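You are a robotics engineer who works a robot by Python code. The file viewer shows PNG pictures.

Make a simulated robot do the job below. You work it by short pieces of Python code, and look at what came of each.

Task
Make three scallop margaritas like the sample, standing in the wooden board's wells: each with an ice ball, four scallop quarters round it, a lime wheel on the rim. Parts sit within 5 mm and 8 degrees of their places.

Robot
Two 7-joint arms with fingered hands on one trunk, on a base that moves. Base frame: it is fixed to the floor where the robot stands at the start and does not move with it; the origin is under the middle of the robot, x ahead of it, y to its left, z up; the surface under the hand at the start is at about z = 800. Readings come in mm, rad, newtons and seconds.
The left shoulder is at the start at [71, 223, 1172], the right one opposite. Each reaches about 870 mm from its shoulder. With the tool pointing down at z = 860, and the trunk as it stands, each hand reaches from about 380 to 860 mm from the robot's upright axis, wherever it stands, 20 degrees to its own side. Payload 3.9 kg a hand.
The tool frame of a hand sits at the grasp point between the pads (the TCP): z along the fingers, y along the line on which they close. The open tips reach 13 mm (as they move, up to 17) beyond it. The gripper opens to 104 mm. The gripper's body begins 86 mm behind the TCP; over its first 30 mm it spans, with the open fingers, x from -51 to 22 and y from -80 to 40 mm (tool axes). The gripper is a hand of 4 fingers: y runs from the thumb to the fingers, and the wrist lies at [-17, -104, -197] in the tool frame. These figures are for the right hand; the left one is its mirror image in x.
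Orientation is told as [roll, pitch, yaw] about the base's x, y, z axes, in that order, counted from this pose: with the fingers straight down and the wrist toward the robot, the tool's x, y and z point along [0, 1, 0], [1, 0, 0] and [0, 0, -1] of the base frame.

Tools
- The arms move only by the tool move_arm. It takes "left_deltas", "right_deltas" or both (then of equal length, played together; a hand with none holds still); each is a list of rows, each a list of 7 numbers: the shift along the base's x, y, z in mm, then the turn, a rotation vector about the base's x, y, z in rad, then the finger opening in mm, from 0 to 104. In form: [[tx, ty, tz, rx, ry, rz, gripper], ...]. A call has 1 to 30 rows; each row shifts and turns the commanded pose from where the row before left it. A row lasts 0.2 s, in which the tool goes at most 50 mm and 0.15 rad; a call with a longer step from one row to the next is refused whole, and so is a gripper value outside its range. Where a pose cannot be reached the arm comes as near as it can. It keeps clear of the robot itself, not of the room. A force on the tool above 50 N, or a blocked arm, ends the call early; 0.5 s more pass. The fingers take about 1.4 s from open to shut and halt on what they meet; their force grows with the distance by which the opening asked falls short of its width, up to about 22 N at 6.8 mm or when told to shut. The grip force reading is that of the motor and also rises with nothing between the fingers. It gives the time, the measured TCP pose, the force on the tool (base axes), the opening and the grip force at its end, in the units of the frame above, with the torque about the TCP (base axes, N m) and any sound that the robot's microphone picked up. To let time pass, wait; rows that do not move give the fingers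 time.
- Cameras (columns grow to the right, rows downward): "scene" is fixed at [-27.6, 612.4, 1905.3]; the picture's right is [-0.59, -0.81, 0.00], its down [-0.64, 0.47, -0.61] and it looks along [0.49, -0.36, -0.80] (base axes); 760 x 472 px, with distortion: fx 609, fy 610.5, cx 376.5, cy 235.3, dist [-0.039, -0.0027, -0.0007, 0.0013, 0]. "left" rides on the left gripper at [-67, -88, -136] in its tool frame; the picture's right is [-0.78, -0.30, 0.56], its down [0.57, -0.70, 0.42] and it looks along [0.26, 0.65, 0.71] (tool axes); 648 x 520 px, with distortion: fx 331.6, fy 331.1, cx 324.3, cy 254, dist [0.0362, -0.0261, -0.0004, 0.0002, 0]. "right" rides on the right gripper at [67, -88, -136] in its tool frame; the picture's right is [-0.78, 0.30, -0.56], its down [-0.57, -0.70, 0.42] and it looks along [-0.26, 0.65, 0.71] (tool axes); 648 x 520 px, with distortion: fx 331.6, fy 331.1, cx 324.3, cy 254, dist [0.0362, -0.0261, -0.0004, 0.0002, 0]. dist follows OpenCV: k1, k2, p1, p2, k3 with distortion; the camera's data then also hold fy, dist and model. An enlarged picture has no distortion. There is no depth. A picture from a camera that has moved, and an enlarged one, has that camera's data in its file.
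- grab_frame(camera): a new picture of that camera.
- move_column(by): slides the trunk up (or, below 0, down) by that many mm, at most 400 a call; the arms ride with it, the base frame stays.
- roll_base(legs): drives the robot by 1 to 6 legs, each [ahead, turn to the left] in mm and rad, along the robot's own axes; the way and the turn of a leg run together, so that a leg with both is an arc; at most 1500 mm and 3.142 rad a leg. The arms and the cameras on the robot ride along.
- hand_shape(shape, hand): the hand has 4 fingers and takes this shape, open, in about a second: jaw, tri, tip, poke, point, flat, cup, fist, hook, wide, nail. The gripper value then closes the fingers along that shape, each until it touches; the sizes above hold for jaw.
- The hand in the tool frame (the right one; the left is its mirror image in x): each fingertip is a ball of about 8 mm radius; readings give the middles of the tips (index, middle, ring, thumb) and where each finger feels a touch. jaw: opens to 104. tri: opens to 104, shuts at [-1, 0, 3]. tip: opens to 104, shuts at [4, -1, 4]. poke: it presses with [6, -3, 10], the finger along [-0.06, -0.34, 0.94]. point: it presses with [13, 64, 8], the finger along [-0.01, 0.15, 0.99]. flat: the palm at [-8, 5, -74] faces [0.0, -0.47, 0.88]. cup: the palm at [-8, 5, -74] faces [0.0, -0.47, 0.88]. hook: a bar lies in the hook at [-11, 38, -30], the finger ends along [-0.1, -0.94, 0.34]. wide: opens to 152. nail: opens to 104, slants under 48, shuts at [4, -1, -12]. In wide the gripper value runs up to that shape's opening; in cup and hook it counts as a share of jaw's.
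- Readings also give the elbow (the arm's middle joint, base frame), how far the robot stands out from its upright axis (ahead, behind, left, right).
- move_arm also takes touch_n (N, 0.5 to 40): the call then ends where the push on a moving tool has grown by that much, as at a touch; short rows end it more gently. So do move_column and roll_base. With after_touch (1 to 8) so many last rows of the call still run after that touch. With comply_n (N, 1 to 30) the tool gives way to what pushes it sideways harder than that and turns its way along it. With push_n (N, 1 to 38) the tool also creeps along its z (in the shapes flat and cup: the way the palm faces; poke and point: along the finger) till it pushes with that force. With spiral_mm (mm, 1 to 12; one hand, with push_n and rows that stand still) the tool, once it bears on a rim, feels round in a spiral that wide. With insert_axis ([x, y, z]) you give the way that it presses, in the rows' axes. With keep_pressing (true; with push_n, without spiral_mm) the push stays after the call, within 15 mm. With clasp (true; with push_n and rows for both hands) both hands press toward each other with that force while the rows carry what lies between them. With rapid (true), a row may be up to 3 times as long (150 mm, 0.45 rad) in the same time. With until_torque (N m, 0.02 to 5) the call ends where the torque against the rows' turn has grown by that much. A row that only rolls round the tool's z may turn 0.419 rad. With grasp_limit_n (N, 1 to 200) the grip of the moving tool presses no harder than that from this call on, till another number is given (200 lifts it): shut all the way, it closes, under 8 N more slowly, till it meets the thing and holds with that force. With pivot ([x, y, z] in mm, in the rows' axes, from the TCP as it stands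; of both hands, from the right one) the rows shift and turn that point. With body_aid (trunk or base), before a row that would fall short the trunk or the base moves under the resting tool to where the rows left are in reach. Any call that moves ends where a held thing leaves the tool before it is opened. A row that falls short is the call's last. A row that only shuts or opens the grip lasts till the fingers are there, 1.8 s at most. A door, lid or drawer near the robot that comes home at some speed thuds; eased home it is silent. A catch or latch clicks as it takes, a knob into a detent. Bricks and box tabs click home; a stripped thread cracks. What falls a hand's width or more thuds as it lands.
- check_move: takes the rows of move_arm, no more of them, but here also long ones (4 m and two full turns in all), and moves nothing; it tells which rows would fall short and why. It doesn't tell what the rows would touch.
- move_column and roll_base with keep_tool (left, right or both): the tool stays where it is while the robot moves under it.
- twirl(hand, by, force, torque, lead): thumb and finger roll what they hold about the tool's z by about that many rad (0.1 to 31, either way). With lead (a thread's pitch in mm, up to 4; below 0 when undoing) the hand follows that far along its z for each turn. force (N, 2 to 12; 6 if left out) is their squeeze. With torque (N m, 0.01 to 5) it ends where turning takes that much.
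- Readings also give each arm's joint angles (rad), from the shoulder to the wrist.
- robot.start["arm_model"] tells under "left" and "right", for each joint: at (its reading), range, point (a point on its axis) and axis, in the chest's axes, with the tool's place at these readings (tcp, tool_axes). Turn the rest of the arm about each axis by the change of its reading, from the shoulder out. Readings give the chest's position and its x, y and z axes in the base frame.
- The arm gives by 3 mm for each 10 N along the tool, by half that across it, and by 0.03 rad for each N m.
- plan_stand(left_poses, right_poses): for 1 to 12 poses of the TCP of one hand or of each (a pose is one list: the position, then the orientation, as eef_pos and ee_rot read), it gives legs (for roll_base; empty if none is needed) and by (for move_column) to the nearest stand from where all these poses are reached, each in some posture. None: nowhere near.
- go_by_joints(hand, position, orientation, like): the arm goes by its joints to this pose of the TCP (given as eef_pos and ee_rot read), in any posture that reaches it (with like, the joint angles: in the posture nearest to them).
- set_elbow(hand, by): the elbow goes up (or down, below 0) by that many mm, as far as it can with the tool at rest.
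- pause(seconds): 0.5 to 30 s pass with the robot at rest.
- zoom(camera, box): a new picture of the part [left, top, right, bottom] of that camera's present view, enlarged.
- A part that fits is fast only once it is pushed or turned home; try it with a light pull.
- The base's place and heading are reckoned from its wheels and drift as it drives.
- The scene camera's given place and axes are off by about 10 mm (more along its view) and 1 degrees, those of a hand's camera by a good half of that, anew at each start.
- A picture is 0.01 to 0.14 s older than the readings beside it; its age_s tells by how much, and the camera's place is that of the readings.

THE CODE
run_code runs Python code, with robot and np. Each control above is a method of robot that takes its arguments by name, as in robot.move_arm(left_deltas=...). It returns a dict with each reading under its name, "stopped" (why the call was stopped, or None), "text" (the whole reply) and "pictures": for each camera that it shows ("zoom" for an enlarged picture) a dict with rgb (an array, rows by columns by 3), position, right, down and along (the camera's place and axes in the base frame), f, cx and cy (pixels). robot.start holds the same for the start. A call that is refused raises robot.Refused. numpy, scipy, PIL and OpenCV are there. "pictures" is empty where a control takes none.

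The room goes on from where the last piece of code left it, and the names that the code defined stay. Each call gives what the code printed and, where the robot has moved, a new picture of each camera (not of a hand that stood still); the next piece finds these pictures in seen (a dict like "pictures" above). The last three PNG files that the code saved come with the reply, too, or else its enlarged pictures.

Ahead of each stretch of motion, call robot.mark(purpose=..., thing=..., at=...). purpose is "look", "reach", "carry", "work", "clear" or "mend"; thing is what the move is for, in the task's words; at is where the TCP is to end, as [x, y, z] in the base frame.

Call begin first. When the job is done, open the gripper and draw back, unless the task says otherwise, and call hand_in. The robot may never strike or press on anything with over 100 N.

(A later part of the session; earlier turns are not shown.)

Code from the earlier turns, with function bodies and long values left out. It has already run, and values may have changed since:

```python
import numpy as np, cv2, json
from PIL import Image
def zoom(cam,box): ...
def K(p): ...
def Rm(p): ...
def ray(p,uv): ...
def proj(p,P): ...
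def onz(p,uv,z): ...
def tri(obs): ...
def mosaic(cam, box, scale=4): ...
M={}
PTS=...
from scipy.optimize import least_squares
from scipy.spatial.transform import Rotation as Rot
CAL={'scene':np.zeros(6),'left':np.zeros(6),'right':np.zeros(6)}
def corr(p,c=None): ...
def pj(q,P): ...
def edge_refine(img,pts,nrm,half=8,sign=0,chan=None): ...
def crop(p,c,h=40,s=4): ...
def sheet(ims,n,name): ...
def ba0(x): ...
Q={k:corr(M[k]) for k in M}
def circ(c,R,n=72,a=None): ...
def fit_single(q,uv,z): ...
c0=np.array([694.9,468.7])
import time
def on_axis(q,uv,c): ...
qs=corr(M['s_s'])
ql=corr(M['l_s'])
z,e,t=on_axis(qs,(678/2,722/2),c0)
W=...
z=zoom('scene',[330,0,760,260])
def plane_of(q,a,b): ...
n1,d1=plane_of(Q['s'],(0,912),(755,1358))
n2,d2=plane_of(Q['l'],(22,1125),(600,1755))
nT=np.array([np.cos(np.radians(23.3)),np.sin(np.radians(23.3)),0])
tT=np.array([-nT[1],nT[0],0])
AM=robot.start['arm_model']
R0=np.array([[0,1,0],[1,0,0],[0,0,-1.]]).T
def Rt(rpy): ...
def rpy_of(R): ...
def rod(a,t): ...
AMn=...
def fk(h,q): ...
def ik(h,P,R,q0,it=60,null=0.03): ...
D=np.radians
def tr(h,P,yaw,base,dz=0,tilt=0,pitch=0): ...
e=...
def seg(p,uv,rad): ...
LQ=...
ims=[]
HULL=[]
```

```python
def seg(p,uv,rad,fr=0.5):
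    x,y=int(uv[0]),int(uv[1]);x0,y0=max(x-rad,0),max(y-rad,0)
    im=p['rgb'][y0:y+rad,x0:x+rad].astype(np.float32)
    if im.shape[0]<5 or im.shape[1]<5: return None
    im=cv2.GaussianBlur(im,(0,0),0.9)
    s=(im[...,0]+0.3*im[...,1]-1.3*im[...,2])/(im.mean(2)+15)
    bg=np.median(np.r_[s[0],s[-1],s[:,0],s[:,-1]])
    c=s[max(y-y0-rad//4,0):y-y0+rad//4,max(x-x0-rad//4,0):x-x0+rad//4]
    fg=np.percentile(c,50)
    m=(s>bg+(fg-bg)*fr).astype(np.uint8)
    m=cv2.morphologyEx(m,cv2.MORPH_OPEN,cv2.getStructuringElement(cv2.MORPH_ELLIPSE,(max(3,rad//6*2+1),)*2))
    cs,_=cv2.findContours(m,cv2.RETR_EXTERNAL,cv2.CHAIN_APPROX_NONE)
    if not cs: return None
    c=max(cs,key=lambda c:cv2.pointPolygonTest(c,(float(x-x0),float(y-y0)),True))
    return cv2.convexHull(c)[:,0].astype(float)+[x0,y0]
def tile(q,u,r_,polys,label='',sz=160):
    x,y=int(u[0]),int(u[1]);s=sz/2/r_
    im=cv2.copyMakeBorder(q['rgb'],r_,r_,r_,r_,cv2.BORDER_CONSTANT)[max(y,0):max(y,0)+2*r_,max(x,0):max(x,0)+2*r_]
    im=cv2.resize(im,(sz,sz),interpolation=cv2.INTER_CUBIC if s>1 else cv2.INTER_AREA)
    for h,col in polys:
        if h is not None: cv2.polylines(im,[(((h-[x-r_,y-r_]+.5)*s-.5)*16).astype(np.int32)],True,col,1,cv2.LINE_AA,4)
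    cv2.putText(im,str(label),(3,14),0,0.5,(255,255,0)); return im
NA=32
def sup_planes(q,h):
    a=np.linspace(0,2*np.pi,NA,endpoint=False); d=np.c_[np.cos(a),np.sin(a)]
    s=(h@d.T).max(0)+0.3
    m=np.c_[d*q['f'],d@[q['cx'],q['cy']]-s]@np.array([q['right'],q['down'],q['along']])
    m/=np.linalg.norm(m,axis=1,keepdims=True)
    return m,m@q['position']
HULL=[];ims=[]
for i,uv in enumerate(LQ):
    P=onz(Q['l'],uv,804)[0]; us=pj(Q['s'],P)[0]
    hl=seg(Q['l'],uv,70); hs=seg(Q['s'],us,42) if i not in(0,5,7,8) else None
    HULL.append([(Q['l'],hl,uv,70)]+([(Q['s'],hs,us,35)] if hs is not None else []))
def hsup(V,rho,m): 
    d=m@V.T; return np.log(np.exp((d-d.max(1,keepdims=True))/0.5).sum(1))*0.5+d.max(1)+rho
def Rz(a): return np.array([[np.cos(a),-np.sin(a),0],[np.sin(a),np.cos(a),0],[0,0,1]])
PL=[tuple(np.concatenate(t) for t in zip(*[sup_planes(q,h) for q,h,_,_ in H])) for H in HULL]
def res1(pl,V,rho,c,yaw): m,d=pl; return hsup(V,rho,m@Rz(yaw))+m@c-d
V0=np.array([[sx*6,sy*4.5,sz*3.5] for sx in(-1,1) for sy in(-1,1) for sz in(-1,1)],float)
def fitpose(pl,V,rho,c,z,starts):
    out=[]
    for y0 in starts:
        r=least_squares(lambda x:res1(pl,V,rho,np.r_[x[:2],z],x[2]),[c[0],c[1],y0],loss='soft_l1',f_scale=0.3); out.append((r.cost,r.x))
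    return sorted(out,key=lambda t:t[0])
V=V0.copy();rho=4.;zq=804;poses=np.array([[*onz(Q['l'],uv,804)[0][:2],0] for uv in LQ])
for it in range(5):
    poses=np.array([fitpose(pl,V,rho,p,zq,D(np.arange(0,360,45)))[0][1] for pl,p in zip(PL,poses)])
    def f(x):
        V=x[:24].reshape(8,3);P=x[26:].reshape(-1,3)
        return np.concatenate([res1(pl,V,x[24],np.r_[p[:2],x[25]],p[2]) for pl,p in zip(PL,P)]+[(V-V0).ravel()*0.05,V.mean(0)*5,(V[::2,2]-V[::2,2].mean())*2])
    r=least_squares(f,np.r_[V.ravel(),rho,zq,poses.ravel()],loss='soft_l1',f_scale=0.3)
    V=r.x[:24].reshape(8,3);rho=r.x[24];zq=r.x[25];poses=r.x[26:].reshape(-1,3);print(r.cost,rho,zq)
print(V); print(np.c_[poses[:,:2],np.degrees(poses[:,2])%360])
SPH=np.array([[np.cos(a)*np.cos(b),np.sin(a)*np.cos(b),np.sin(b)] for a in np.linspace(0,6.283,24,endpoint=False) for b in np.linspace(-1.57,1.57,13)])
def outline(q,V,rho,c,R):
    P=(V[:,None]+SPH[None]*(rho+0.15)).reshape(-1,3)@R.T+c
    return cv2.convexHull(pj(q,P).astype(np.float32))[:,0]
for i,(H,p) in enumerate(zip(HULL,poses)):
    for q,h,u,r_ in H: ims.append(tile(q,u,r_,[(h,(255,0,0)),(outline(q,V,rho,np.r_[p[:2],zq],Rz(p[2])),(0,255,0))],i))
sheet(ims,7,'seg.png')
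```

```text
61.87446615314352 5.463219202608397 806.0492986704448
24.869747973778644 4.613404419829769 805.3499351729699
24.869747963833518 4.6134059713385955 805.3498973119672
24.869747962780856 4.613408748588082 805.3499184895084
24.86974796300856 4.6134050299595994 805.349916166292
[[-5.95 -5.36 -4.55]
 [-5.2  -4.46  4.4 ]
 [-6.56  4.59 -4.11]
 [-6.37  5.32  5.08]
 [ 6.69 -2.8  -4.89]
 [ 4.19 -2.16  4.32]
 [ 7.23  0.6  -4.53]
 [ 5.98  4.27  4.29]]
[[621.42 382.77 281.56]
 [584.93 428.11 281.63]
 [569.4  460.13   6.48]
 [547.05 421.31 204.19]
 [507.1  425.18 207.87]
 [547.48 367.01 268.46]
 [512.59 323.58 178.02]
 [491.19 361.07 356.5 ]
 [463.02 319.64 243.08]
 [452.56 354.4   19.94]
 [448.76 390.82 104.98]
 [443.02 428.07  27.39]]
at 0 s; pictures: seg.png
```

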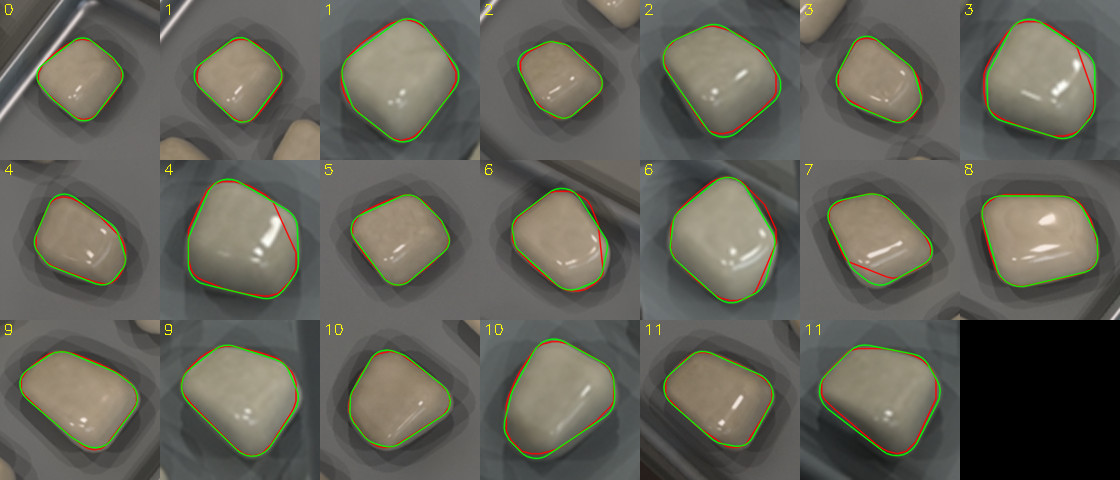

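```python
def seg(p,uv,rad,fr=0.5):
    x,y=int(uv[0]),int(uv[1]);x0,y0=max(x-rad,0),max(y-rad,0)
    im=p['rgb'][y0:y+rad,x0:x+rad].astype(np.float32)
    if im.shape[0]<5 or im.shape[1]<5: return None
    im=cv2.GaussianBlur(im,(0,0),0.9); g=im.mean(2)
    s=(im[...,0]+0.3*im[...,1]-1.3*im[...,2])/(g+15)
    bg=np.median(np.r_[s[0],s[-1],s[:,0],s[:,-1]])
    sl=np.s_[max(y-y0-rad//4,0):y-y0+rad//4,max(x-x0-rad//4,0):x-x0+rad//4]
    fg=np.percentile(s[sl],50)
    m=(s>bg+(fg-bg)*fr).astype(np.uint8)
    k=cv2.getStructuringElement(cv2.MORPH_ELLIPSE,(max(3,rad//6*2+1),)*2)
    m|=((g>np.median(g[sl])*1.02)&(s>bg+(fg-bg)*0.08)).astype(np.uint8)
    cs,_=cv2.findContours(m,cv2.RETR_EXTERNAL,cv2.CHAIN_APPROX_NONE); m=np.zeros_like(m); cv2.drawContours(m,cs,-1,1,-1)
    m=cv2.morphologyEx(m,cv2.MORPH_OPEN,k)
    cs,_=cv2.findContours(m,cv2.RETR_EXTERNAL,cv2.CHAIN_APPROX_NONE)
    if not cs: return None
    c=max(cs,key=lambda c:cv2.pointPolygonTest(c,(float(x-x0),float(y-y0)),True))
    return cv2.convexHull(c)[:,0].astype(float)+[x0,y0]
HULL=[[(q,seg(q,u,70 if r_==70 else 42),u,r_) for q,h,u,r_ in H] for H in HULL]
PL=[tuple(np.concatenate(t) for t in zip(*[sup_planes(q,h) for q,h,_,_ in H])) for H in HULL]
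for it in range(2):
    poses=np.array([fitpose(pl,V,rho,p,zq,D(np.arange(0,360,45)))[0][1] for pl,p in zip(PL,poses)])
    r=least_squares(f,np.r_[V.ravel(),rho,zq,poses.ravel()],loss='soft_l1',f_scale=0.3)
    V=r.x[:24].reshape(8,3);rho=r.x[24];zq=r.x[25];poses=r.x[26:].reshape(-1,3);print(r.cost,rho,zq)
print(V); print(np.c_[poses[:,:2],np.degrees(poses[:,2])%360])
ims=[]
SQ=[[(qs,(312,255),60),(ql,(315,350),70)],[(qs,(428,308),60)],[(qs,(221,365),60)]]
for H in SQ:
    H=[(q,seg(q,u,r_),u,r_) for q,u,r_ in H]
    pl=tuple(np.concatenate(t) for t in zip(*[sup_planes(q,h) for q,h,_,_ in H]))
    c=onz(H[0][0],H[0][2],935.5)[0]
    o=fitpose(pl,V,rho,c,935.5,D(np.arange(0,360,20)))
    seenv=[]
    for co,x in o:
        a=round(np.degrees(x[2])%360)
        if a not in seenv: seenv.append(a); d=x[:2]-c0; print('cost %.2f yaw %d'%(co,a),x[:2],'r %.1f az %.1f'%(np.hypot(*d),np.degrees(np.arctan2(d[1],d[0]))))
    x=o[0][1]; print()
    for q,h,u,r_ in H: ims.append(tile(q,u,r_,[(h,(255,0,0)),(outline(q,V,rho,np.r_[x[:2],935.5],Rz(x[2])),(0,255,0))],'',260))
top=dict(position=np.array([0,0,2000.]),right=np.array([1.,0,0]),down=np.array([0,-1.,0]),along=np.array([0,0,-1.]),f=16000,cx=130,cy=130,rgb=np.zeros((260,260,3),np.uint8))
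ims.append(tile(top,(130,130),130,[(outline(top,V[::2],rho,np.zeros(3),np.eye(3)),(255,0,0)),(outline(top,V[1::2],rho,np.zeros(3),np.eye(3)),(0,255,0))],'top',260))
sheet(ims,5,'seg.png')
```

```text
18.329019014218005 4.522584462442694 805.5808361758734
18.329018999051478 4.522586253002023 805.5808412041933
[[-5.91 -5.57 -4.53]
 [-5.56 -4.53  4.16]
 [-6.85  4.88 -3.66]
 [-6.25  5.27  5.55]
 [ 6.72 -2.95 -5.07]
 [ 4.45 -2.2   3.95]
 [ 7.26  0.67 -4.43]
 [ 6.14  4.42  4.03]]
[[621.45 382.88 279.63]
 [584.83 428.13 281.65]
 [569.32 460.09   6.15]
 [546.9  421.15 204.85]
 [507.   424.99 209.2 ]
 [547.42 367.03 268.61]
 [512.31 323.42 180.26]
 [490.84 361.32 354.3 ]
 [463.01 319.66 243.13]
 [452.51 354.36  19.34]
 [448.74 390.89 105.37]
 [442.98 428.03  26.42]]
cost 3.50 yaw 246 [726.74 457.43] r 33.8 az -19.5
cost 15.04 yaw 335 [728.01 456.88] r 35.2 az -19.6
cost 18.46 yaw 124 [727.33 458.16] r 34.1 az -18.0

cost 0.99 yaw 153 [683.91 437.06] r 33.5 az -109.2
cost 9.58 yaw 277 [683.82 435.62] r 34.9 az -108.5
cost 10.09 yaw 308 [684.85 435.57] r 34.6 az -106.9
cost 12.83 yaw 66 [686.36 436.41] r 33.4 az -104.8

cost 1.24 yaw 338 [706.41 500.67] r 34.0 az 70.2
cost 4.25 yaw 233 [705.11 501.2 ] r 34.1 az 72.6
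cost 7.36 yaw 79 [705.21 502.37] r 35.2 az 73.0
cost 10.44 yaw 145 [706.18 502.4 ] r 35.5 az 71.5
at 0 s; pictures: seg.png
```

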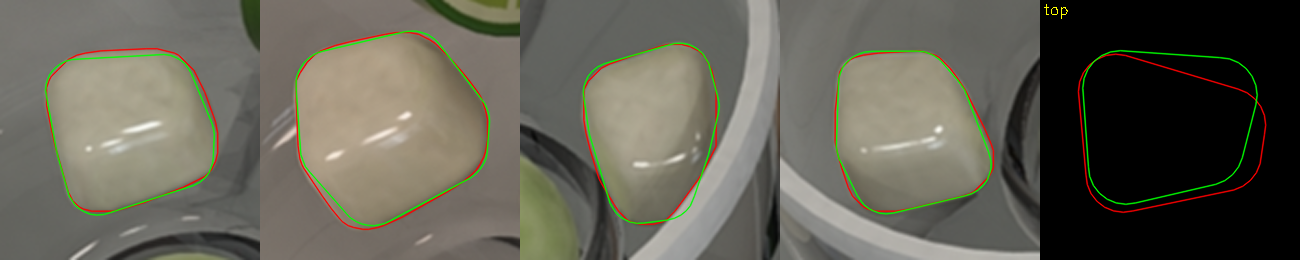

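```python
def tr2(h,P,yaw,base,dz):
    # follow the yaw from a comfortable posture
    q=AMn[h]['at'] if h=='right' else np.array([0.3,0.9,-0.4,1.9,1.0,-1.2,0.])
    y0=-40 if h=='left' else 40
    for y in np.linspace(y0,yaw,3):
        q,e,mg,pts=ik(h,np.array(P)-[base,0,1172.5+dz],Rt([0,0,D(y)]),q,it=30)
    return (-round(e) if e>2 else round(mg,2)),q
cases=[('left',(833,202,915),-37),('left',(777,331,915),-40),('left',(913,45,915),-60),('left',(769,-54,1000),-60),('left',(800,-65,915),-114),('left',(800,-65,990),-114),('left',(650,213,915),66),('left',(695,84,915),66),('left',(670,170,990),-24),
('left',(463,320,807),63),('left',(463,320,807),-117),('left',(547,367,807),89),('left',(443,428,807),-154),('left',(452,354,807),-161),('left',(452,354,807),19),('left',(443,428,807),26),('left',(512,323,807),0),('left',(491,361,807),-6),('left',(491,361,960),-6),('left',(452,354,960),19),
('right',(502,222,822),45),('right',(621,-60,845),23),('right',(574,52,845),23),('right',(913,45,915),90)]
stands=[(140,0),(140,70),(170,0),(170,70),(170,120),(200,70),(200,120)]
print(stands)
for h,P,y in cases: print(h,P,y,[tr2(h,P,y,b,dz)[0] for b,dz in stands])
```

```text
[(140, 0), (140, 70), (170, 0), (170, 70), (170, 120), (200, 70), (200, 120)]
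left (833, 202, 915) -37 [np.float64(0.89), np.float64(0.98), np.float64(0.87), np.float64(0.96), np.float64(1.04), np.float64(0.81), np.float64(0.9)]
left (777, 331, 915) -40 [np.float64(0.86), np.float64(0.94), np.float64(0.78), np.float64(0.86), np.float64(0.95), np.float64(0.74), np.float64(0.82)]
left (913, 45, 915) -60 [-16, -31, np.float64(0.78), np.float64(0.6), -10, np.float64(0.81), np.float64(0.74)]
left (769, -54, 1000) -60 [np.float64(0.82), np.float64(0.89), np.float64(0.81), np.float64(0.84), np.float64(0.9), np.float64(0.71), np.float64(0.76)]
left (800, -65, 915) -114 [-25, -39, np.float64(0.52), -2, -21, np.float64(0.63), np.float64(0.56)]
left (800, -65, 990) -114 [-18, -24, np.float64(0.45), np.float64(0.52), np.float64(0.51), np.float64(0.56), np.float64(0.61)]
left (650, 213, 915) 66 [-16, np.float64(0.06), -23, np.float64(0.08), np.float64(0.21), np.float64(0.12), np.float64(0.23)]
left (695, 84, 915) 66 [-49, np.float64(0.02), -95, np.float64(0.03), np.float64(0.11), np.float64(0.04), np.float64(0.11)]
left (670, 170, 990) -24 [np.float64(0.21), np.float64(0.26), np.float64(0.11), np.float64(0.16), np.float64(0.23), np.float64(0.06), np.float64(0.14)]
left (463, 320, 807) 63 [np.float64(0.14), np.float64(0.32), np.float64(0.07), np.float64(0.26), np.float64(0.42), np.float64(0.22), np.float64(0.32)]
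left (463, 320, 807) -117 [np.float64(0.37), np.float64(0.5), np.float64(0.29), np.float64(0.41), np.float64(0.53), np.float64(0.34), np.float64(0.46)]
left (547, 367, 807) 89 [np.float64(0.18), np.float64(0.35), np.float64(0.22), np.float64(0.35), np.float64(0.36), np.float64(0.35), np.float64(0.36)]
left (443, 428, 807) -154 [np.float64(0.37), np.float64(0.43), np.float64(0.42), np.float64(0.47), np.float64(0.51), np.float64(0.49), np.float64(0.55)]
left (452, 354, 807) -161 [np.float64(0.37), np.float64(0.44), np.float64(0.3), np.float64(0.43), np.float64(0.53), np.float64(0.35), np.float64(0.47)]
left (452, 354, 807) 19 [-34, np.float64(0.18), -81, np.float64(0.13), np.float64(0.28), np.float64(0.09), np.float64(0.19)]
left (443, 428, 807) 26 [np.float64(0.05), np.float64(0.24), -17, np.float64(0.19), np.float64(0.35), np.float64(0.15), np.float64(0.28)]
left (512, 323, 807) 0 [np.float64(0.06), np.float64(0.25), -15, np.float64(0.2), np.float64(0.35), np.float64(0.14), np.float64(0.31)]
left (491, 361, 807) -6 [np.float64(0.07), np.float64(0.25), -10, np.float64(0.19), np.float64(0.35), np.float64(0.14), np.float64(0.3)]
left (491, 361, 960) -6 [-154, -90, -223, -149, -69, -209, -119]
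left (452, 354, 960) 19 [-330, -199, -597, -290, -164, -381, -231]
right (502, 222, 822) 45 [np.float64(0.55), np.float64(0.45), np.float64(0.51), np.float64(0.42), np.float64(0.36), np.float64(0.37), np.float64(0.32)]
right (621, -60, 845) 23 [np.float64(0.47), np.float64(0.37), np.float64(0.37), np.float64(0.3), np.float64(0.18), np.float64(0.23), np.float64(0.11)]
right (574, 52, 845) 23 [np.float64(0.52), np.float64(0.35), np.float64(0.44), np.float64(0.31), np.float64(0.2), np.float64(0.28), np.float64(0.17)]
right (913, 45, 915) 90 [-1006, -1033, -746, -970, -1063, -832, -936]
at 0 s; pictures: none, as the robot has not moved
```

```python
def tr2(h,P,yaw,st):
    bx,by,dz=st
    q=AMn[h]['at'] if h=='right' else np.array([0.3,0.9,-0.4,1.9,1.0,-1.2,0.])
    y0=-40 if h=='left' else 40
    for y in np.linspace(y0,yaw,3):
        q,e,mg,pts=ik(h,np.array(P)-[bx,by,1172.5+dz],Rt([0,0,D(y)]),q,it=30)
    return (-int(e) if e>2 else round(float(mg),2)),q
cases=cases[:-1]+[('right',(681,202,900),50),('right',(698,150,960),18),('left',(463,320,900),0),('left',(681,202,930),-10),('left',(681,202,1010),-20),('left',(713,191,915),-114),('left',(621,383,807),-80)]
stands=[(180,-105,0),(180,-105,60),(200,-105,0),(200,-105,60),(200,-105,110),(200,-150,0),(200,-150,60)]
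print(stands)
for h,P,y in cases: print(h,P,y,[tr2(h,P,y,s)[0] for s in stands])
```

```text
[(180, -105, 0), (180, -105, 60), (200, -105, 0), (200, -105, 60), (200, -105, 110), (200, -150, 0), (200, -150, 60)]
left (833, 202, 915) -37 [0.88, 0.95, 0.83, 0.9, 0.98, 0.87, 0.94]
left (777, 331, 915) -40 [0.81, 0.87, 0.82, 0.88, 0.93, 0.77, 0.83]
left (913, 45, 915) -60 [0.79, 0.84, 0.8, 0.87, 0.91, 0.77, 0.84]
left (769, -54, 1000) -60 [0.64, 0.66, 0.55, 0.58, 0.62, 0.53, 0.55]
left (800, -65, 915) -114 [0.48, 0.53, 0.5, 0.56, 0.6, 0.47, 0.52]
left (800, -65, 990) -114 [0.41, 0.46, 0.44, 0.49, 0.54, 0.4, 0.46]
left (650, 213, 915) 66 [0.05, 0.04, 0.05, 0.05, 0.25, 0.11, 0.11]
left (695, 84, 915) 66 [-19, 0.03, -28, 0.05, 0.17, -13, 0.03]
left (670, 170, 990) -24 [0.15, 0.18, 0.09, 0.12, 0.17, 0.16, 0.18]
left (463, 320, 807) 63 [0.08, 0.25, 0.04, 0.22, 0.37, 0.1, 0.26]
left (463, 320, 807) -117 [0.45, 0.54, 0.43, 0.53, 0.62, 0.39, 0.48]
left (547, 367, 807) 89 [0.29, 0.45, 0.32, 0.42, 0.41, 0.34, 0.49]
left (443, 428, 807) -154 [0.36, 0.35, 0.36, 0.35, 0.32, 0.24, 0.22]
left (452, 354, 807) -161 [0.4, 0.43, 0.43, 0.46, 0.46, 0.37, 0.36]
left (452, 354, 807) 19 [0.06, 0.21, 0.03, 0.18, 0.33, 0.13, 0.28]
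left (443, 428, 807) 26 [0.21, 0.35, 0.18, 0.32, 0.46, 0.31, 0.44]
left (512, 323, 807) 0 [0.13, 0.27, 0.1, 0.24, 0.38, 0.2, 0.33]
left (491, 361, 807) -6 [0.2, 0.34, 0.17, 0.31, 0.41, 0.3, 0.43]
left (491, 361, 960) -6 [-5, 0.06, -27, 0.02, 0.09, 0.13, 0.16]
left (452, 354, 960) 19 [-161, -109, -190, -137, -66, -72, -33]
right (502, 222, 822) 45 [0.2, 0.12, 0.18, 0.11, 0.05, 0.04, -48]
right (621, -60, 845) 23 [0.52, 0.37, 0.47, 0.34, 0.23, 0.56, 0.42]
right (574, 52, 845) 23 [0.67, 0.54, 0.66, 0.54, 0.44, 0.53, 0.44]
right (681, 202, 900) 50 [0.35, 0.33, 0.43, 0.35, 0.27, 0.24, 0.15]
right (698, 150, 960) 18 [0.52, 0.45, 0.54, 0.46, 0.4, 0.37, 0.3]
left (463, 320, 900) 0 [-114, -35, -141, -58, 0.05, -37, 0.06]
left (681, 202, 930) -10 [0.2, 0.27, 0.14, 0.21, 0.3, 0.21, 0.27]
left (681, 202, 1010) -20 [0.21, 0.22, 0.15, 0.16, 0.2, 0.23, 0.24]
left (713, 191, 915) -114 [0.35, 0.4, 0.36, 0.42, 0.46, 0.31, 0.37]
left (621, 383, 807) -80 [0.54, 0.58, 0.54, 0.59, 0.62, 0.47, 0.51]
at 0 s; pictures: none, as the robot has not moved
```

```python
for k in M: M[k]['epoch']=0
robot.mark(purpose='reach',thing='the empty glasses',at=[609,318,1185])
r1=robot.move_column(by=80)
r1=robot.roll_base(legs=[[30,-0.62],[146,0],[30,0.62]])
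print(r1['text'])
ST=r1
```

```text
t: 6.7
left_eef_pos: [608.2, 323.7, 1182.5]
left_ee_rot: [0.0, 0.001, 0.0]
left_force: [-0.8, 0.5, 0.8]
left_wrist_torque: [0.02, -0.02, 0.02]
left_grip_width: 103.7
left_grip_force: 0.0
left_shape: jaw
left_fingertips: [[-12.5, 58.3, 2.7], [11.1, 60.6, 3.7], [35.5, 60.4, 1.1], [0.5, -60.2, 0.8]]
left_joint angles: [0.052, 0.991, 0.623, 2.316, 1.168, -1.847, 0.361]
left_elbow: [283.0, 374.9, 1111.5]
right_eef_pos: [778.2, -54.5, 1187.3]
right_ee_rot: [0.001, -0.001, 0.004]
right_force: [0.5, 0.5, 0.3]
right_wrist_torque: [-0.01, 0.0, 0.05]
right_grip_width: 103.9
right_grip_force: 0.0
right_shape: jaw
right_fingertips: [[12.2, 59.0, 2.9], [-11.1, 60.2, 4.2], [-35.1, 60.6, -0.1], [-0.3, -60.8, 0.9]]
right_joint angles: [1.693, 0.695, -1.171, 1.405, -1.943, 1.454, -2.072]
right_elbow: [536.3, -385.3, 1344.4]
trunk travel left (down, up): [-706.0, 234.0]
robot x, y, heading: [176.2, -98.5, 0.004]
stands out: [682.0, 244.0, 550.0, 352.0]
chest position: [172.5, -98.9, 1253.4]
chest axes: [[1.0, 0.0008, -0.0001], [-0.0008, 1.0, -0.0006], [0.0001, 0.0006, 1.0]]
at 7 s; pictures: scene, right, left
```

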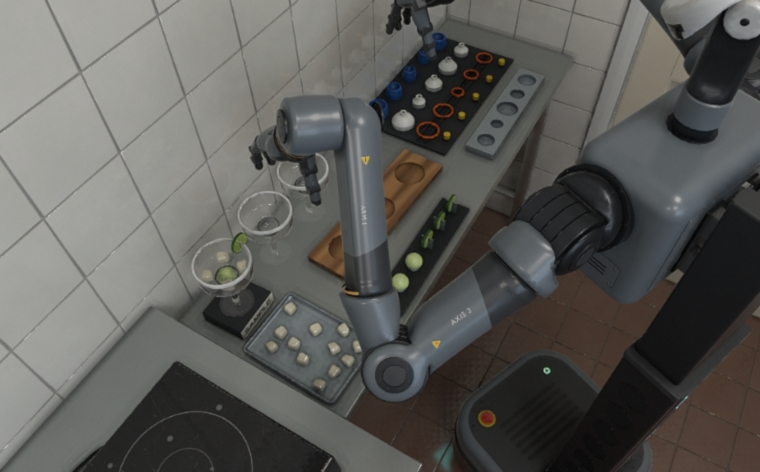

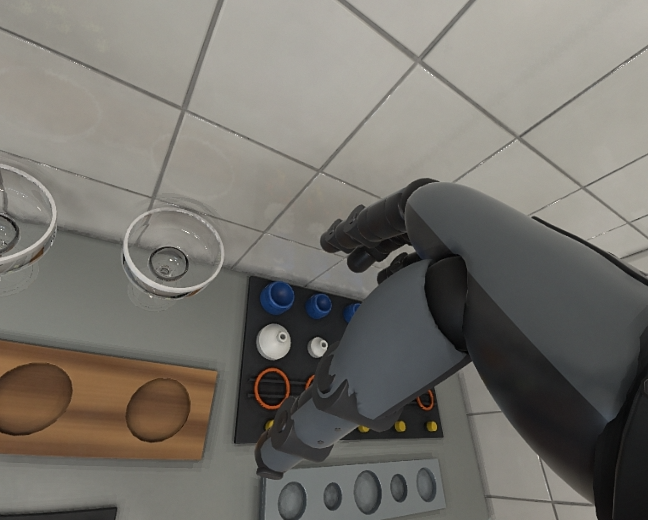

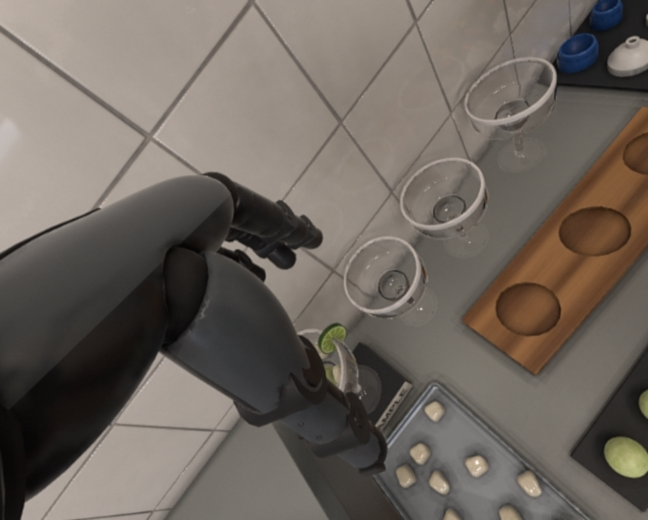

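```python
src='''
import numpy as np, cv2
from scipy.optimize import least_squares
from scipy.spatial.transform import Rotation as Rot
def rect_pts(p,s):
    # p: cx,cy,yaw(deg),L,W,z ; s: (n,2) in [-1,1]^2
    a=np.radians(p[2]);u=np.array([np.cos(a),np.sin(a)]);v=np.array([-u[1],u[0]])
    xy=p[:2]+s[:,:1]*u*p[3]/2+s[:,1:]*v*p[4]/2
    return np.c_[xy,np.full(len(s),p[5])]
def prim(S,kind,name,t,o):
    if kind=='rect': return rect_pts(S[name],t)
    if kind=='well':
        c=S[name];return np.c_[c[0]+S['Rw'][0]*np.cos(t),c[1]+S['Rw'][0]*np.sin(t),np.full(len(t),S['board'][5])]
    if kind in('ro','ri','rb'):
        c=S[name];R=S['rim'][1] if kind=='ri' else S['rim'][0]
        return np.c_[c[0]+R*np.cos(t),c[1]+R*np.sin(t),np.full(len(t),c[2]-(S['rim'][2] if kind=='rb' else 0))]
    if kind=='ball':
        c=S[name];R=S['Rb'][0];d=c-o;L=np.linalg.norm(d);d=d/L;u=np.cross(d,[0,0.3,1.]);u/=np.linalg.norm(u);v=np.cross(d,u)
        return c-d*R*R/L+(np.cos(t)[:,None]*u+np.sin(t)[:,None]*v)*R*np.sqrt(1-R*R/L/L)
'''
exec(src)
def rect_from(A,B,C,z):  # A-B short side, A-C long side
    A,B,C=map(np.array,(A,B,C));c=(B+C)/2;return np.r_[c,np.degrees(np.arctan2(*(C-A)[::-1])),np.linalg.norm(C-A),np.linalg.norm(B-A),z]
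zs=800.8
S={'board':rect_from((710.45,281.97),(606.47,245.56),(845.09,-98.79),807.5),
'slate':rect_from(onz(Q['l'],(1101,1053),zs)[0][:2],onz(Q['l'],(1368,1168),zs)[0][:2],(665.44,-72.32),zs),
'plinth':rect_from((715.05,539.79),(624.51,497.59),onz(Q['l'],(351,863),820.8)[0][:2],820.8),
'w1':np.array([680.6,202.4]),'w2':np.array([726.4,73.4]),'w3':np.array([772.,-55.5]),'Rw':np.array([38.1]),
'g0':np.array([694.9,468.7,965.5]),'g1':np.array([776.7,330.7,935.5]),'g2':np.array([832.7,202.5,935.]),'g3':np.array([912.7,44.9,935.]),'rim':np.array([57.,53.2,5.]),
'b1':np.r_[onz(Q['l'],(1299,978),820.5)[0]],'b2':np.array([525.65,165.6,820.5]),'b3':np.array([549.7,108.3,821.]),'Rb':np.array([18.])}
print(S['slate'],S['plinth'],S['b1'])
def chan_of(p,ch):
    key='_'+ch
    if key not in p:
        g=p['rgb'].astype(np.float32)
        if ch=='g': c=np.log(g.mean(2)+8)*100
        elif ch=='wood': c=(g[...,0]-g[...,2])
        elif ch=='green': c=(g[...,1]-g[...,2])
        c=cv2.GaussianBlur(c,(0,0),0.8); c[cv2.erode((g.sum(2)>0).astype(np.uint8),np.ones((7,7),np.uint8))==0]=np.nan
        p[key]=c
    return p[key]
def search(p,ch,uv,n,half,sign):
    g=chan_of(p,ch); ts=np.arange(-half-2,half+2.01,0.5)
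    xy=(uv[:,None]+ts[None,:,None]*n[:,None]).astype(np.float32)
    v=cv2.remap(g,xy[...,0],xy[...,1],cv2.INTER_LINEAR,borderMode=cv2.BORDER_CONSTANT,borderValue=np.nan)
    ok=np.isfinite(v).all(1); v=np.nan_to_num(v)
    d=(v[:,4:]-v[:,:-4])*sign; tt=ts[2:-2]
    i=np.argmax(d*(1-0.3*(tt/half)**2),1); ok&=(i>0)&(i<len(tt)-1); i=np.clip(i,1,len(tt)-2); k=np.arange(len(i))
    a,b,c=d[k,i-1],d[k,i],d[k,i+1]; off=np.clip(0.5*(a-c)/np.minimum(a-2*b+c,-1e-6),-1,1)
    return uv+(tt[i]+off*0.5)[:,None]*n,b*ok
def measure(p,q,S,names,half_mm):
    obs=[];o=q['position']
    for name in names:
        items=[]
        if name in('board','slate','plinth'):
            for ax in(0,1):
                for sg in(-1,1):
                    nn=int(S[name][4-ax]/8); s=np.zeros((nn,2));s[:,ax]=sg;s[:,1-ax]=np.linspace(-.92,.92,nn)
                    s2=s.copy();s2[:,1-ax]+=0.001; so=s.copy();so[:,ax]*=1.001
                    P=rect_pts(S[name],s);Po=rect_pts(S[name],so)
                    far=((Po-P)*(P-o)).sum(1)>0.05*np.linalg.norm(Po-P,axis=1)*np.linalg.norm(P-o,axis=1)
                    if far.any(): items.append(('rect',s[far],s2[far],Po[far],'wood' if name=='board' else 'g',-1 if name=='board' else 1,5))
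        elif name[0]=='w':
            t=np.linspace(0,2*np.pi,48,endpoint=False)+.03;P=prim(S,'well',name,t,o);Po=P+np.c_[np.cos(t),np.sin(t),0*t]*.1
            near=((Po-P)*(P-o)).sum(1)<0
            items.append(('well',t[near],t[near]+.001,Po[near],'g',1,6))
        elif name[0]=='g':
            t=np.linspace(0,2*np.pi,72,endpoint=False);e=np.c_[np.cos(t),np.sin(t),0*t]
            for kind in('ro','ri','rb'):
                P=prim(S,kind,name,t,o);cs=(e*(P-o)).sum(1)/np.linalg.norm(P-o,axis=1)
                k=cs>0.03 if kind=='ro' else cs<-0.03
                if k.any(): items.append((kind,t[k],t[k]+.001,P[k]+e[k]*.1,'g',1 if kind=='ri' else -1,5))
        elif name[0]=='b':
            t=np.linspace(0,2*np.pi,32,endpoint=False);P=prim(S,'ball',name,t,o)
            items.append(('ball',t,t+.001,P+(P-S[name])*.01,'green',-1,5))
        for kind,t,t2,Po,ch,sg,th in items:
            P=prim(S,kind,name,t,o); dep=(P-o)@q['along']
            if (dep<30).any(): continue
            uv=pj(q,P);tn=pj(q,prim(S,kind,name,t2,o))-uv;n=np.c_[-tn[:,1],tn[:,0]];n/=np.linalg.norm(n,axis=1,keepdims=True)
            n*=np.sign(((pj(q,Po)-uv)*n).sum(1))[:,None]
            ppm=q['f']/np.median(dep)
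            m,st=search(p,ch,uv,n,max(2.,half_mm*ppm),sg); k=st>th
            if k.sum()>2: obs.append((kind,name,t[k],m[k],n[k],ppm))
    return obs
def eres(q,S,obs):
    if not obs: return np.zeros(0)
    return np.concatenate([((pj(q,prim(S,kind,name,t,q['position']))-m)*n).sum(1)/ppm for kind,name,t,m,n,ppm in obs])
def pert(q,d):  # world-frame nudge of a camera about a point 200 mm ahead of it
    q=dict(q);R=Rot.from_rotvec(np.radians(d[3:6])).as_matrix();c=q['position']+200*q['along']
    q['position']=c+R@(q['position']-c)+d[:3]
    for k in('right','down','along'): q[k]=R@q[k]
    return q
def locate(p,names,q=None,halves=(6,3,1.5,1),sig=(3,0.4),verbose=True):
    q0=corr(p) if q is None else q; d=np.zeros(6)
    for h in halves:
        obs=measure(p,pert(q0,d),S,names,h)
        r=least_squares(lambda d:np.r_[eres(pert(q0,d),S,obs)/(h/3),d[:3]/sig[0],d[3:]/sig[1]],d,loss='cauchy');d=r.x
    e=eres(pert(q0,d),S,obs)
    if verbose: print('locate',p['cam'],d,'n',len(e),'med',np.median(np.abs(e)).round(2))
    return pert(q0,d),obs
def overlay(p,q,obs,name,sc=1,box=None):
    im=p['rgb'].copy()
    for kind,nm,t,m,n,ppm in obs:
        uv=pj(q,prim(S,kind,nm,t,q['position'])); e=np.abs(((uv-m)*n).sum(1)/ppm)
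        for a,ee in zip(m,e): cv2.circle(im,(int(a[0]*16),int(a[1]*16)),int(24/sc),(0,255,0) if ee<0.6 else (255,0,0),-1,cv2.LINE_AA,4)
    if box: im=im[box[1]:box[3],box[0]:box[2]]
    im=cv2.resize(im,None,fx=sc,fy=sc,interpolation=cv2.INTER_AREA)
    if name: Image.fromarray(im).save(name)
    return im
ALL=['board','slate','plinth','w1','w2','w3','g0','g1','g2','g3','b1','b2','b3']
t0=time.time()
M['l1']=mosaic('left',[280,0,648,520],3);M['r1']=mosaic('right',[0,140,300,520],3);M['s1']=mosaic('scene',[170,90,490,430],4)
print(time.time()-t0)
LOC={};ims=[]
for k in ['s','l','r','l1','r1','s1']:
    LOC[k]=locate(M[k],ALL,halves=(8,5,3,1.5,1) if k in('l1','r1') else (2,1.5,1),sig=(5,.5))
for k in ['l1','r1']: ims.append(overlay(M[k],*LOC[k],None,0.55))
sheet(ims,2,'ov.png')
```

```text
[560.64  84.74 -66.97 371.29  70.02 800.8 ] [692.38 469.08 -65.51 109.02  99.89 820.8 ] [501.82 223.18 820.5 ]
23.346025228500366
locate scene [-0.31  0.28  0.8  -0.    0.07  0.  ] n 625 med 0.29
locate left [-0.65  0.45  0.24 -0.16  0.07  0.02] n 486 med 0.31
locate right [ 1.76  0.65  1.67 -0.17  0.38 -0.05] n 498 med 0.25
locate left [ 1.92 -2.63 -0.66 -0.28  0.07 -0.13] n 475 med 0.25
locate right [ 7.   -7.29  2.93  0.3   0.47  0.09] n 218 med 0.17
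locate scene [ 0.15  0.19  0.67  0.    0.09 -0.  ] n 486 med 0.32
at 7 s; pictures: ov.png
```

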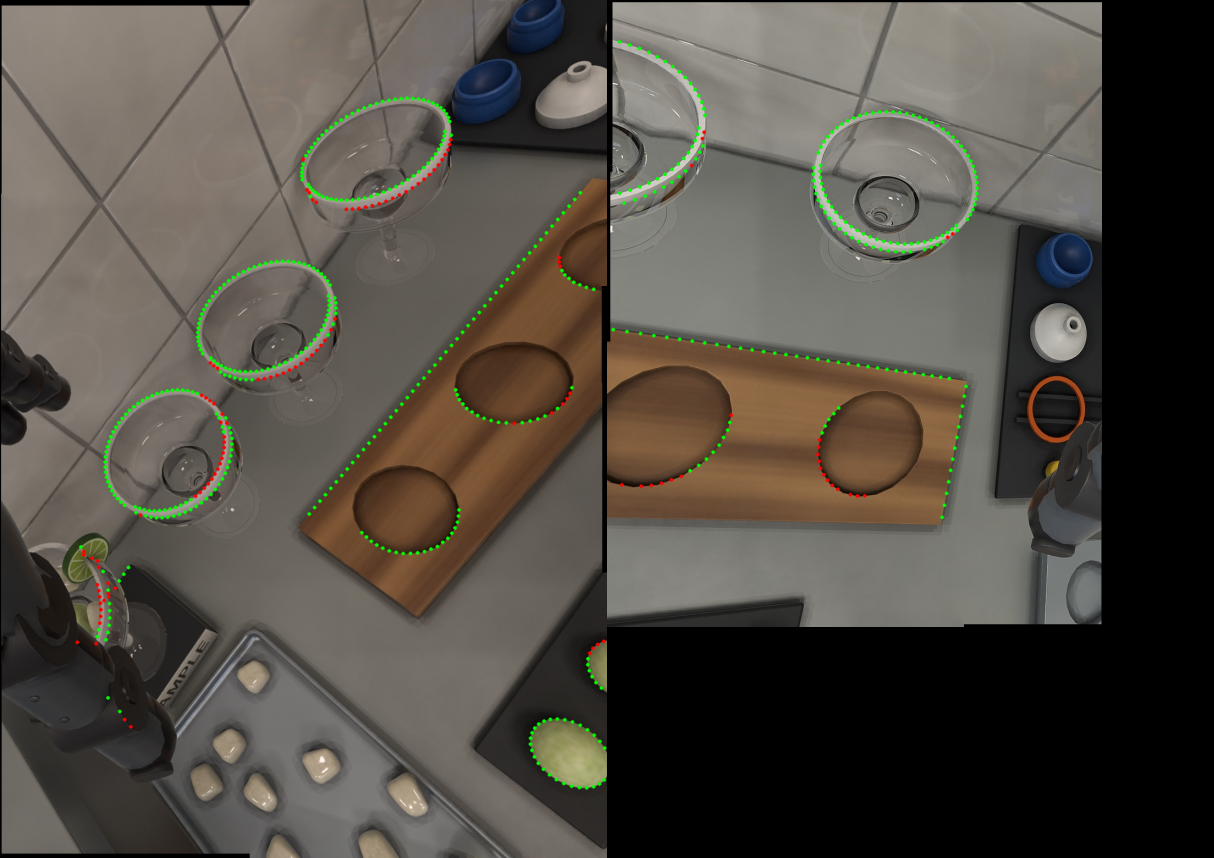

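```python
for st,pic in ((robot.start,{'left':M['l'],'right':M['r']}),(ST,{'left':M['l1'],'right':M['r1']})):
    for h in('left','right'):
        R=Rt(st[h+'_ee_rot']);p=pic[h];print(h,R.T@(p['position']-st[h+'_eef_pos']),(R.T@p['along']*1000),R.T@p['right']*1000)
for k in('l1','r1','s1'): M[k]['epoch']=1
VIEWS={}   # key -> dict(p, names(mapping), d, obs)
EP=np.zeros(3)
def ep_apply(q,ep):
    q=dict(q);R=Rz(np.radians(ep[2]));c=np.array([600.,150,0]);q['position']=R@(q['position']-c)+c+[ep[0],ep[1],0]
    for k in('right','down','along'): q[k]=R@q[k]
    return q
def cam_of(v,cal=None,ep=None,d=None):
    p=v['p'];cal=CAL if cal is None else cal;ep=EP if ep is None else ep
    q=corr(p,cal[p['cam']])
    if p['cam']=='scene': return q
    if p.get('epoch',1)==0: q=ep_apply(q,ep)
    return pert(q,v['d'] if d is None else d)
for k in LOC: VIEWS[k]=dict(p=M[k],names=[n for n in ALL if not(k=='l1' and n in('g0','plinth'))],d=np.zeros(6),obs=LOC[k][1])
CPT={'bA':('board',(-1,1)),'bB':('board',(-1,-1)),'bC':('board',(1,1)),'slFR':('slate',(1,1)),'pFL':('plinth',(-1,1)),'pNL':('plinth',(-1,-1))}
for nm,(ob,s) in CPT.items():
    for c,uv in PTS[nm].items(): VIEWS[c].setdefault('pts',[]).append((ob,s,uv))
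VIEWS['s']['pts']+=[('board',(1,-1),(1089,304)),('slate',(1,-1),(1197,478))]
VIEWS['l']['pts']+=[('slate',(-1,1),(1101,1053)),('slate',(-1,-1),(1368,1168)),('plinth',(1,1),(351,863)),('plinth',(1,-1),(515,943))]
from scipy.sparse import lil_matrix
def BA(sg=0.25,nfev=25):
    global EP
    sk=list(S);so=np.cumsum([0]+[len(S[k]) for k in sk]);vk=list(VIEWS);ns=so[-1]
    xs=np.concatenate([S[k] for k in sk])
    x0=np.r_[xs,CAL['scene'],CAL['left'],CAL['right'],EP,np.concatenate([VIEWS[k]['d'] for k in vk])]
    def un(x): return {k:x[so[i]:so[i+1]] for i,k in enumerate(sk)},dict(scene=x[ns:ns+6],left=x[ns+6:ns+12],right=x[ns+12:ns+18]),x[ns+18:ns+21],x[ns+21:].reshape(-1,6)
    def blocks(x):
        Sx,cal,ep,ds=un(x);out=[]
        for k,d in zip(vk,ds):
            v=VIEWS[k];q=cam_of(v,cal,ep,d);e=eres(q,Sx,v['obs'])/sg
            e=np.sign(e)*np.sqrt(np.log1p(e*e))*0.6
            pt=[(pj(q,rect_pts(Sx[ob],np.array([s],float)))[0]-uv)/2.0 for ob,s,uv in v.get('pts',[])]
            out.append(np.concatenate([e,d[:3]/v.get('sp',1.3),d[3:]/0.15]+pt))
        out.append(np.r_[cal['scene']/[8,8,15,.8,.8,.8],cal['left']/[4,4,4,.45,.45,.45],cal['right']/[4,4,4,.45,.45,.45],ep/[5,5,.5],(x[:ns]-xs)/30,extra(Sx,cal)])
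        return out
    b=blocks(x0);Js=lil_matrix((sum(map(len,b)),len(x0)),dtype=int);i=0
    for j,bb in enumerate(b):
        Js[i:i+len(bb),:ns+21]=1
        if j<len(vk): Js[i:i+len(bb),ns+21+6*j:ns+27+6*j]=1
        i+=len(bb)
    from scipy.optimize._numdiff import approx_derivative,group_columns
    Js=Js.tocsr();grp=group_columns(Js);fun=lambda x:np.concatenate(blocks(x))
    r=least_squares(fun,x0,jac=lambda x:approx_derivative(fun,x,method='2-point',abs_step=1e-4,sparsity=(Js,grp)).toarray(),max_nfev=nfev,x_scale='jac',ftol=1e-5)
    Sx,cal,EP,ds=un(r.x);S.update({k:v.copy() for k,v in Sx.items()});CAL.update(cal)
    for k,d in zip(vk,ds): VIEWS[k]['d']=d
    sd=np.sqrt(np.diag(np.linalg.inv(r.jac.T@r.jac)));return un(sd)
def extra(Sx,cal): return np.array([(Sx['g1'][2]-Sx['g2'][2])/.2,(Sx['g3'][2]-Sx['g2'][2])/.2,(Sx['b1'][2]-Sx['b2'][2])/.2,(Sx['b3'][2]-Sx['b2'][2])/.2])
def remeasure(h=1.0):
    for v in VIEWS.values(): v['obs']=measure(v['p'],cam_of(v),S,v['names'],h)
def report(sd=None):
    for k in S: print(k,S[k],end='; ')
    print();print(CAL,EP)
    if sd: print('sd',sd[0]['w2'],sd[0]['board'][5],sd[1])
    for k,v in VIEWS.items(): print(k,v['d'],np.median(np.abs(eres(cam_of(v),S,v['obs']))).round(2),end='; ')
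t0=time.time();BA(1.0);BA(0.4);remeasure(1.5);BA();remeasure();sd=BA();report(sd);print(time.time()-t0)
```

```text
left [ -66.6   -89.54 -136.31] [265.7  648.11 713.65] [-775.7  -295.84  557.5 ]
right [  67.7   -87.66 -137.62] [-267.76  646.79  714.18] [-775.83  294.83 -557.88]
left [ -65.8   -89.64 -139.21] [266.4  649.01 712.55] [-775.4  -294.74  558.4 ]
right [  67.69  -88.5  -134.32] [-266.81  647.03  714.28] [-776.53  294.65 -556.98]
board [722.89  77.94 -70.98 398.9  109.5  814.28]; slate [561.23  88.19 -67.24 368.37  70.69 802.52]; plinth [691.54 468.6  -65.4  108.67  99.34 828.25]; w1 [678.9  205.32]; w2 [722.77  77.94]; w3 [766.62 -49.38]; Rw [37.57]; g0 [691.6  468.91 973.55]; g1 [774.64 331.8  941.67]; g2 [828.43 204.26 941.72]; g3 [905.98  48.58 941.82]; rim [55.91 52.71  7.46]; b1 [502.69 226.65 824.38]; b2 [526.56 169.62 824.36]; b3 [550.49 112.57 824.31]; Rb [17.94]; 
{'scene': array([-1.85,  2.65,  4.79,  0.52, -0.62,  1.43]), 'left': array([2.13, 0.55, 1.43, 0.34, 0.28, 0.23]), 'right': array([ 1.07, -1.7 , -2.28, -0.13,  0.07,  0.42])} [-0.1   3.95  0.08]
sd [3.   2.89] 4.475071588860577 {'scene': array([4.17, 3.17, 8.19, 0.04, 0.16, 0.2 ]), 'left': array([2.73, 2.73, 2.72, 0.17, 0.15, 0.2 ]), 'right': array([2.93, 2.78, 2.83, 0.18, 0.15, 0.2 ])}
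s [ 0.  0.  0. -0.  0.  0.] 0.05; l [ 0.29 -0.13  0.45  0.04 -0.03  0.01] 0.04; r [-0.3   0.4  -0.65  0.06  0.    0.01] 0.05; l1 [-0.27  0.05 -0.67 -0.02  0.04 -0.02] 0.05; r1 [ 0.32 -0.28  0.96 -0.03  0.02 -0.06] 0.05; s1 [0. 0. 0. 0. 0. 0.] 0.05; 40.010050773620605
at 7 s; pictures: none, as the robot has not moved
```

```python
CMD={'left':[np.array([608.2,323.8,1185.]),Rt([0,0.0005,0.001]),104.],'right':[np.array([778.5,-55.2,1186.]),Rt([0,-0.0005,0.003]),104.]}
MOUNT={}
for h,s in(('left',1),('right',-1)):
    MOUNT[h]=(np.array([-67.*s,-88.3,-136.5]),Rm(dict(right=[-0.7758,-0.295*s,0.5577*s],down=np.cross([0.2666*s,0.6477,0.7137],[-0.7758,-0.295*s,0.5577*s]),along=[0.2666*s,0.6477,0.7137])))
def Ry(yaw,tilt=0,pitch=0): return Rt([0,0,D(yaw)])@Rot.from_euler('y',D(tilt)).as_matrix()@Rot.from_euler('x',D(pitch)).as_matrix()
def dense(h,wps,start=None):
    # wps: (P,R,grip,blend radius); None keeps the value before
    P0,R0_,g0=CMD[h] if start is None else start
    K_=[(np.array(P0,float),R0_,g0,0)]
    for w in wps:
        w=list(w)+[None]*(4-len(w));a=K_[-1]
        K_.append((a[0] if w[0] is None else np.array(w[0],float),a[1] if w[1] is None else w[1],a[2] if w[2] is None else w[2],40 if w[3] is None else w[3]))
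    def lerp(a,b,u): return (a[0]+(b[0]-a[0])*u,Rot.from_rotvec(Rot.from_matrix(b[1]@a[1].T).as_rotvec()*u).as_matrix()@a[1],a[2]+(b[2]-a[2])*u)
    def dist(a,b): return max(np.linalg.norm(b[0]-a[0]),np.linalg.norm(Rot.from_matrix(b[1]@a[1].T).as_rotvec())*325,abs(b[2]-a[2])*2.5,1e-6)
    out=[K_[0][:3]];cur=K_[0]
    for i in range(1,len(K_)):
        b=K_[i]
        if i<len(K_)-1 and b[3]>0:
            e1=lerp(b,K_[i-1],min(0.5,b[3]/dist(K_[i-1],b)));e2=lerp(b,K_[i+1],min(0.5,b[3]/dist(b,K_[i+1])))
            out+=[lerp(cur,e1,u) for u in np.linspace(0,1,40)[1:]]
            out+=[lerp(lerp(e1,b,u),lerp(b,e2,u),u) for u in np.linspace(0,1,30)[1:]];cur=e2
        else: out+=[lerp(cur,b,u) for u in np.linspace(0,1,40)[1:]];cur=b
    s=np.r_[0,np.cumsum([dist(a,b) for a,b in zip(out,out[1:])])]
    return out,s,lerp
def plan(h,wps,v=44,a0=14,a1=9,n=None,start=None):
    out,s,lerp=dense(h,wps,start);L=s[-1]
    def prof(n): 
        k=np.arange(n)+.5; return np.minimum(v,np.minimum(a0*k+2,a1*(n-k)+1))
    if n is None:
        n=1
        while prof(n).sum()<L: n+=1
    st=np.cumsum(prof(n));st*=L/st[-1]
    poses=[]
    for x in st:
        i=min(max(np.searchsorted(s,x),1),len(s)-1);poses.append(lerp(out[i-1],out[i],np.clip((x-s[i-1])/(s[i]-s[i-1]),0,1)))
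    return poses
def rows_of(h,poses,start=None):
    prev=CMD[h] if start is None else start;rows=[]
    for p in poses:
        rows.append([float(x) for x in np.r_[p[0]-prev[0],Rot.from_matrix(p[1]@prev[1].T).as_rotvec(),max(0,p[2])]]);prev=p
    return rows
def brief(r,hs=('left','right')):
    for h in hs:
        dR=Rot.from_matrix(Rt(r[h+'_ee_rot'])@CMD[h][1].T).as_rotvec()
        print(h,'pos',np.array(r[h+'_eef_pos']),'off',np.array(r[h+'_eef_pos'])-CMD[h][0],'deg',np.degrees(dR),'F',r[h+'_force'],'grip',r[h+'_grip_width'],r[h+'_grip_force'],'elbow',r[h+'_elbow'])
    if r['stopped']: print('STOPPED',r['stopped'])
LOG=[]
def run(left=None,right=None,show=True,**kw):
    global ST
    P={h:list(p) for h,p in(('left',left),('right',right)) if p is not None};n=max(map(len,P.values()))
    for h in P: P[h]+=[P[h][-1]]*(n-len(P[h]))
    nc=int(np.ceil(n/30));cuts=np.linspace(0,n,nc+1).round().astype(int)
    for i,j in zip(cuts,cuts[1:]):
        r=robot.move_arm(**{h+'_deltas':rows_of(h,P[h][i:j]) for h in P},**kw);ST=r
        for h in P: CMD[h]=list(P[h][j-1])
        if r['stopped']:
            for h in P: CMD[h]=[np.array(r[h+'_eef_pos']),Rt(r[h+'_ee_rot']),CMD[h][2]]
            break
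    LOG.append((r['t'],r['text']))
    if show: brief(r,list(P))
    return r
def check(left=None,right=None):
    P={h:list(p) for h,p in(('left',left),('right',right)) if p is not None};n=max(map(len,P.values()))
    for h in P: P[h]+=[P[h][-1]]*(n-len(P[h]))
    if n>30:
        idx=np.linspace(0,n-1,30).round().astype(int);P={h:[P[h][i] for i in idx] for h in P}
    r=robot.check_move(**{h+'_deltas':rows_of(h,P[h]) for h in P});print(n,'rows:',r['text'][:600])
robot.mark(purpose='reach',thing='the middle glass',at=[828,204,990])
r=robot.hand_shape(shape='wide',hand='left');r=robot.hand_shape(shape='tri',hand='right');ST=r
for h in('left','right'): print(h,r[h+'_grip_width'],r[h+'_fingertips'])
CMD['left'][2]=152
def glass_tcp(c,yaw,z): return np.r_[c[:2]-(Ry(yaw)@[5.5,0,0])[:2],z]
pl=plan('left',[(glass_tcp(S['g2'],-42,1010)+[-25,8,0],Ry(-42),132,50),(glass_tcp(S['g2'],-42,975),None,None)])
pr=plan('right',[((530,-50,990),Ry(50),60)])
check(pl,pr)
```

```text
left 151.0 [[-15.2, 82.7, -14.2], [10.6, 84.5, -12.3], [36.3, 84.0, -15.5], [0.5, -84.2, -13.9]]
right 104.0 [[12.2, 59.0, 2.9], [-11.1, 60.2, 4.2], [-30.1, -7.4, -49.8], [-0.3, -60.8, 0.9]]
12 rows: every row is in reach
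left fingertips at the last pose, as now bent (base frame): [[875.0, 133.0, 988.0], [893.0, 152.0, 987.0], [911.0, 171.0, 990.0], [761.0, 256.0, 988.0]]
right fingertips at the last pose, as now bent (base frame): [[558.0, 3.0, 987.0], [577.0, -12.0, 986.0], [548.0, -75.0, 1040.0], [491.0, -96.0, 989.0]]
at 9 s; pictures: scene, left
```

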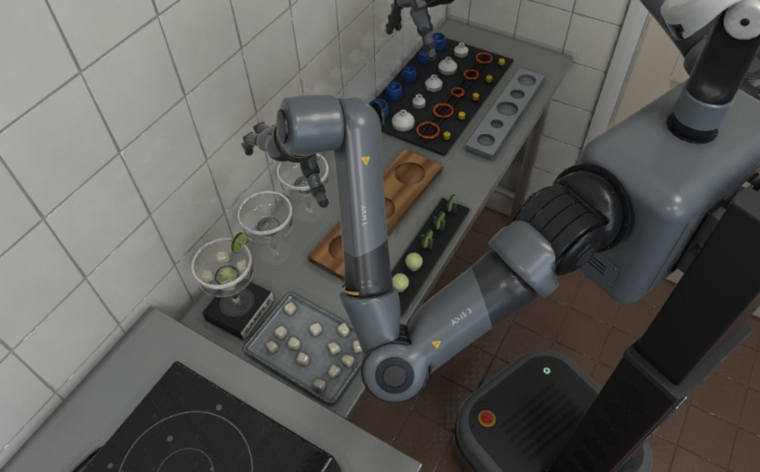

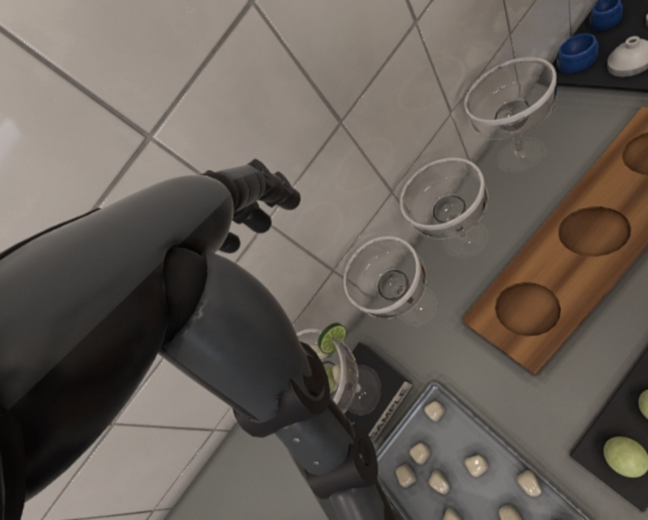

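```python
robot.mark(purpose='reach',thing='the middle glass',at=[float(x) for x in pl[-1][0]])
r=run(pl,pr);print(r['left_fingertips'],r['chest position'])
```

```text
left pos [823.3 199.8 972.4] off [-1.45 -0.37 -2.6 ] deg [-0.    0.08  0.17] F [1.2, 0.0, -0.2] grip 134.2 0.0 elbow [412.5, 313.5, 1107.8]
right pos [529.3 -48.6 991.4] off [-0.7  1.4  1.4] deg [-0.07 -0.17  0.13] F [0.1, -0.3, 0.3] grip 59.8 0.1 elbow [505.4, -475.5, 1256.8]
[[-13.9, 73.6, -6.1], [10.2, 74.1, -5.3], [35.9, 73.6, -9.1], [0.2, -75.4, -6.2]] [173.3, -100.0, 1251.8]
at 11 s; pictures: scene, right, left
```

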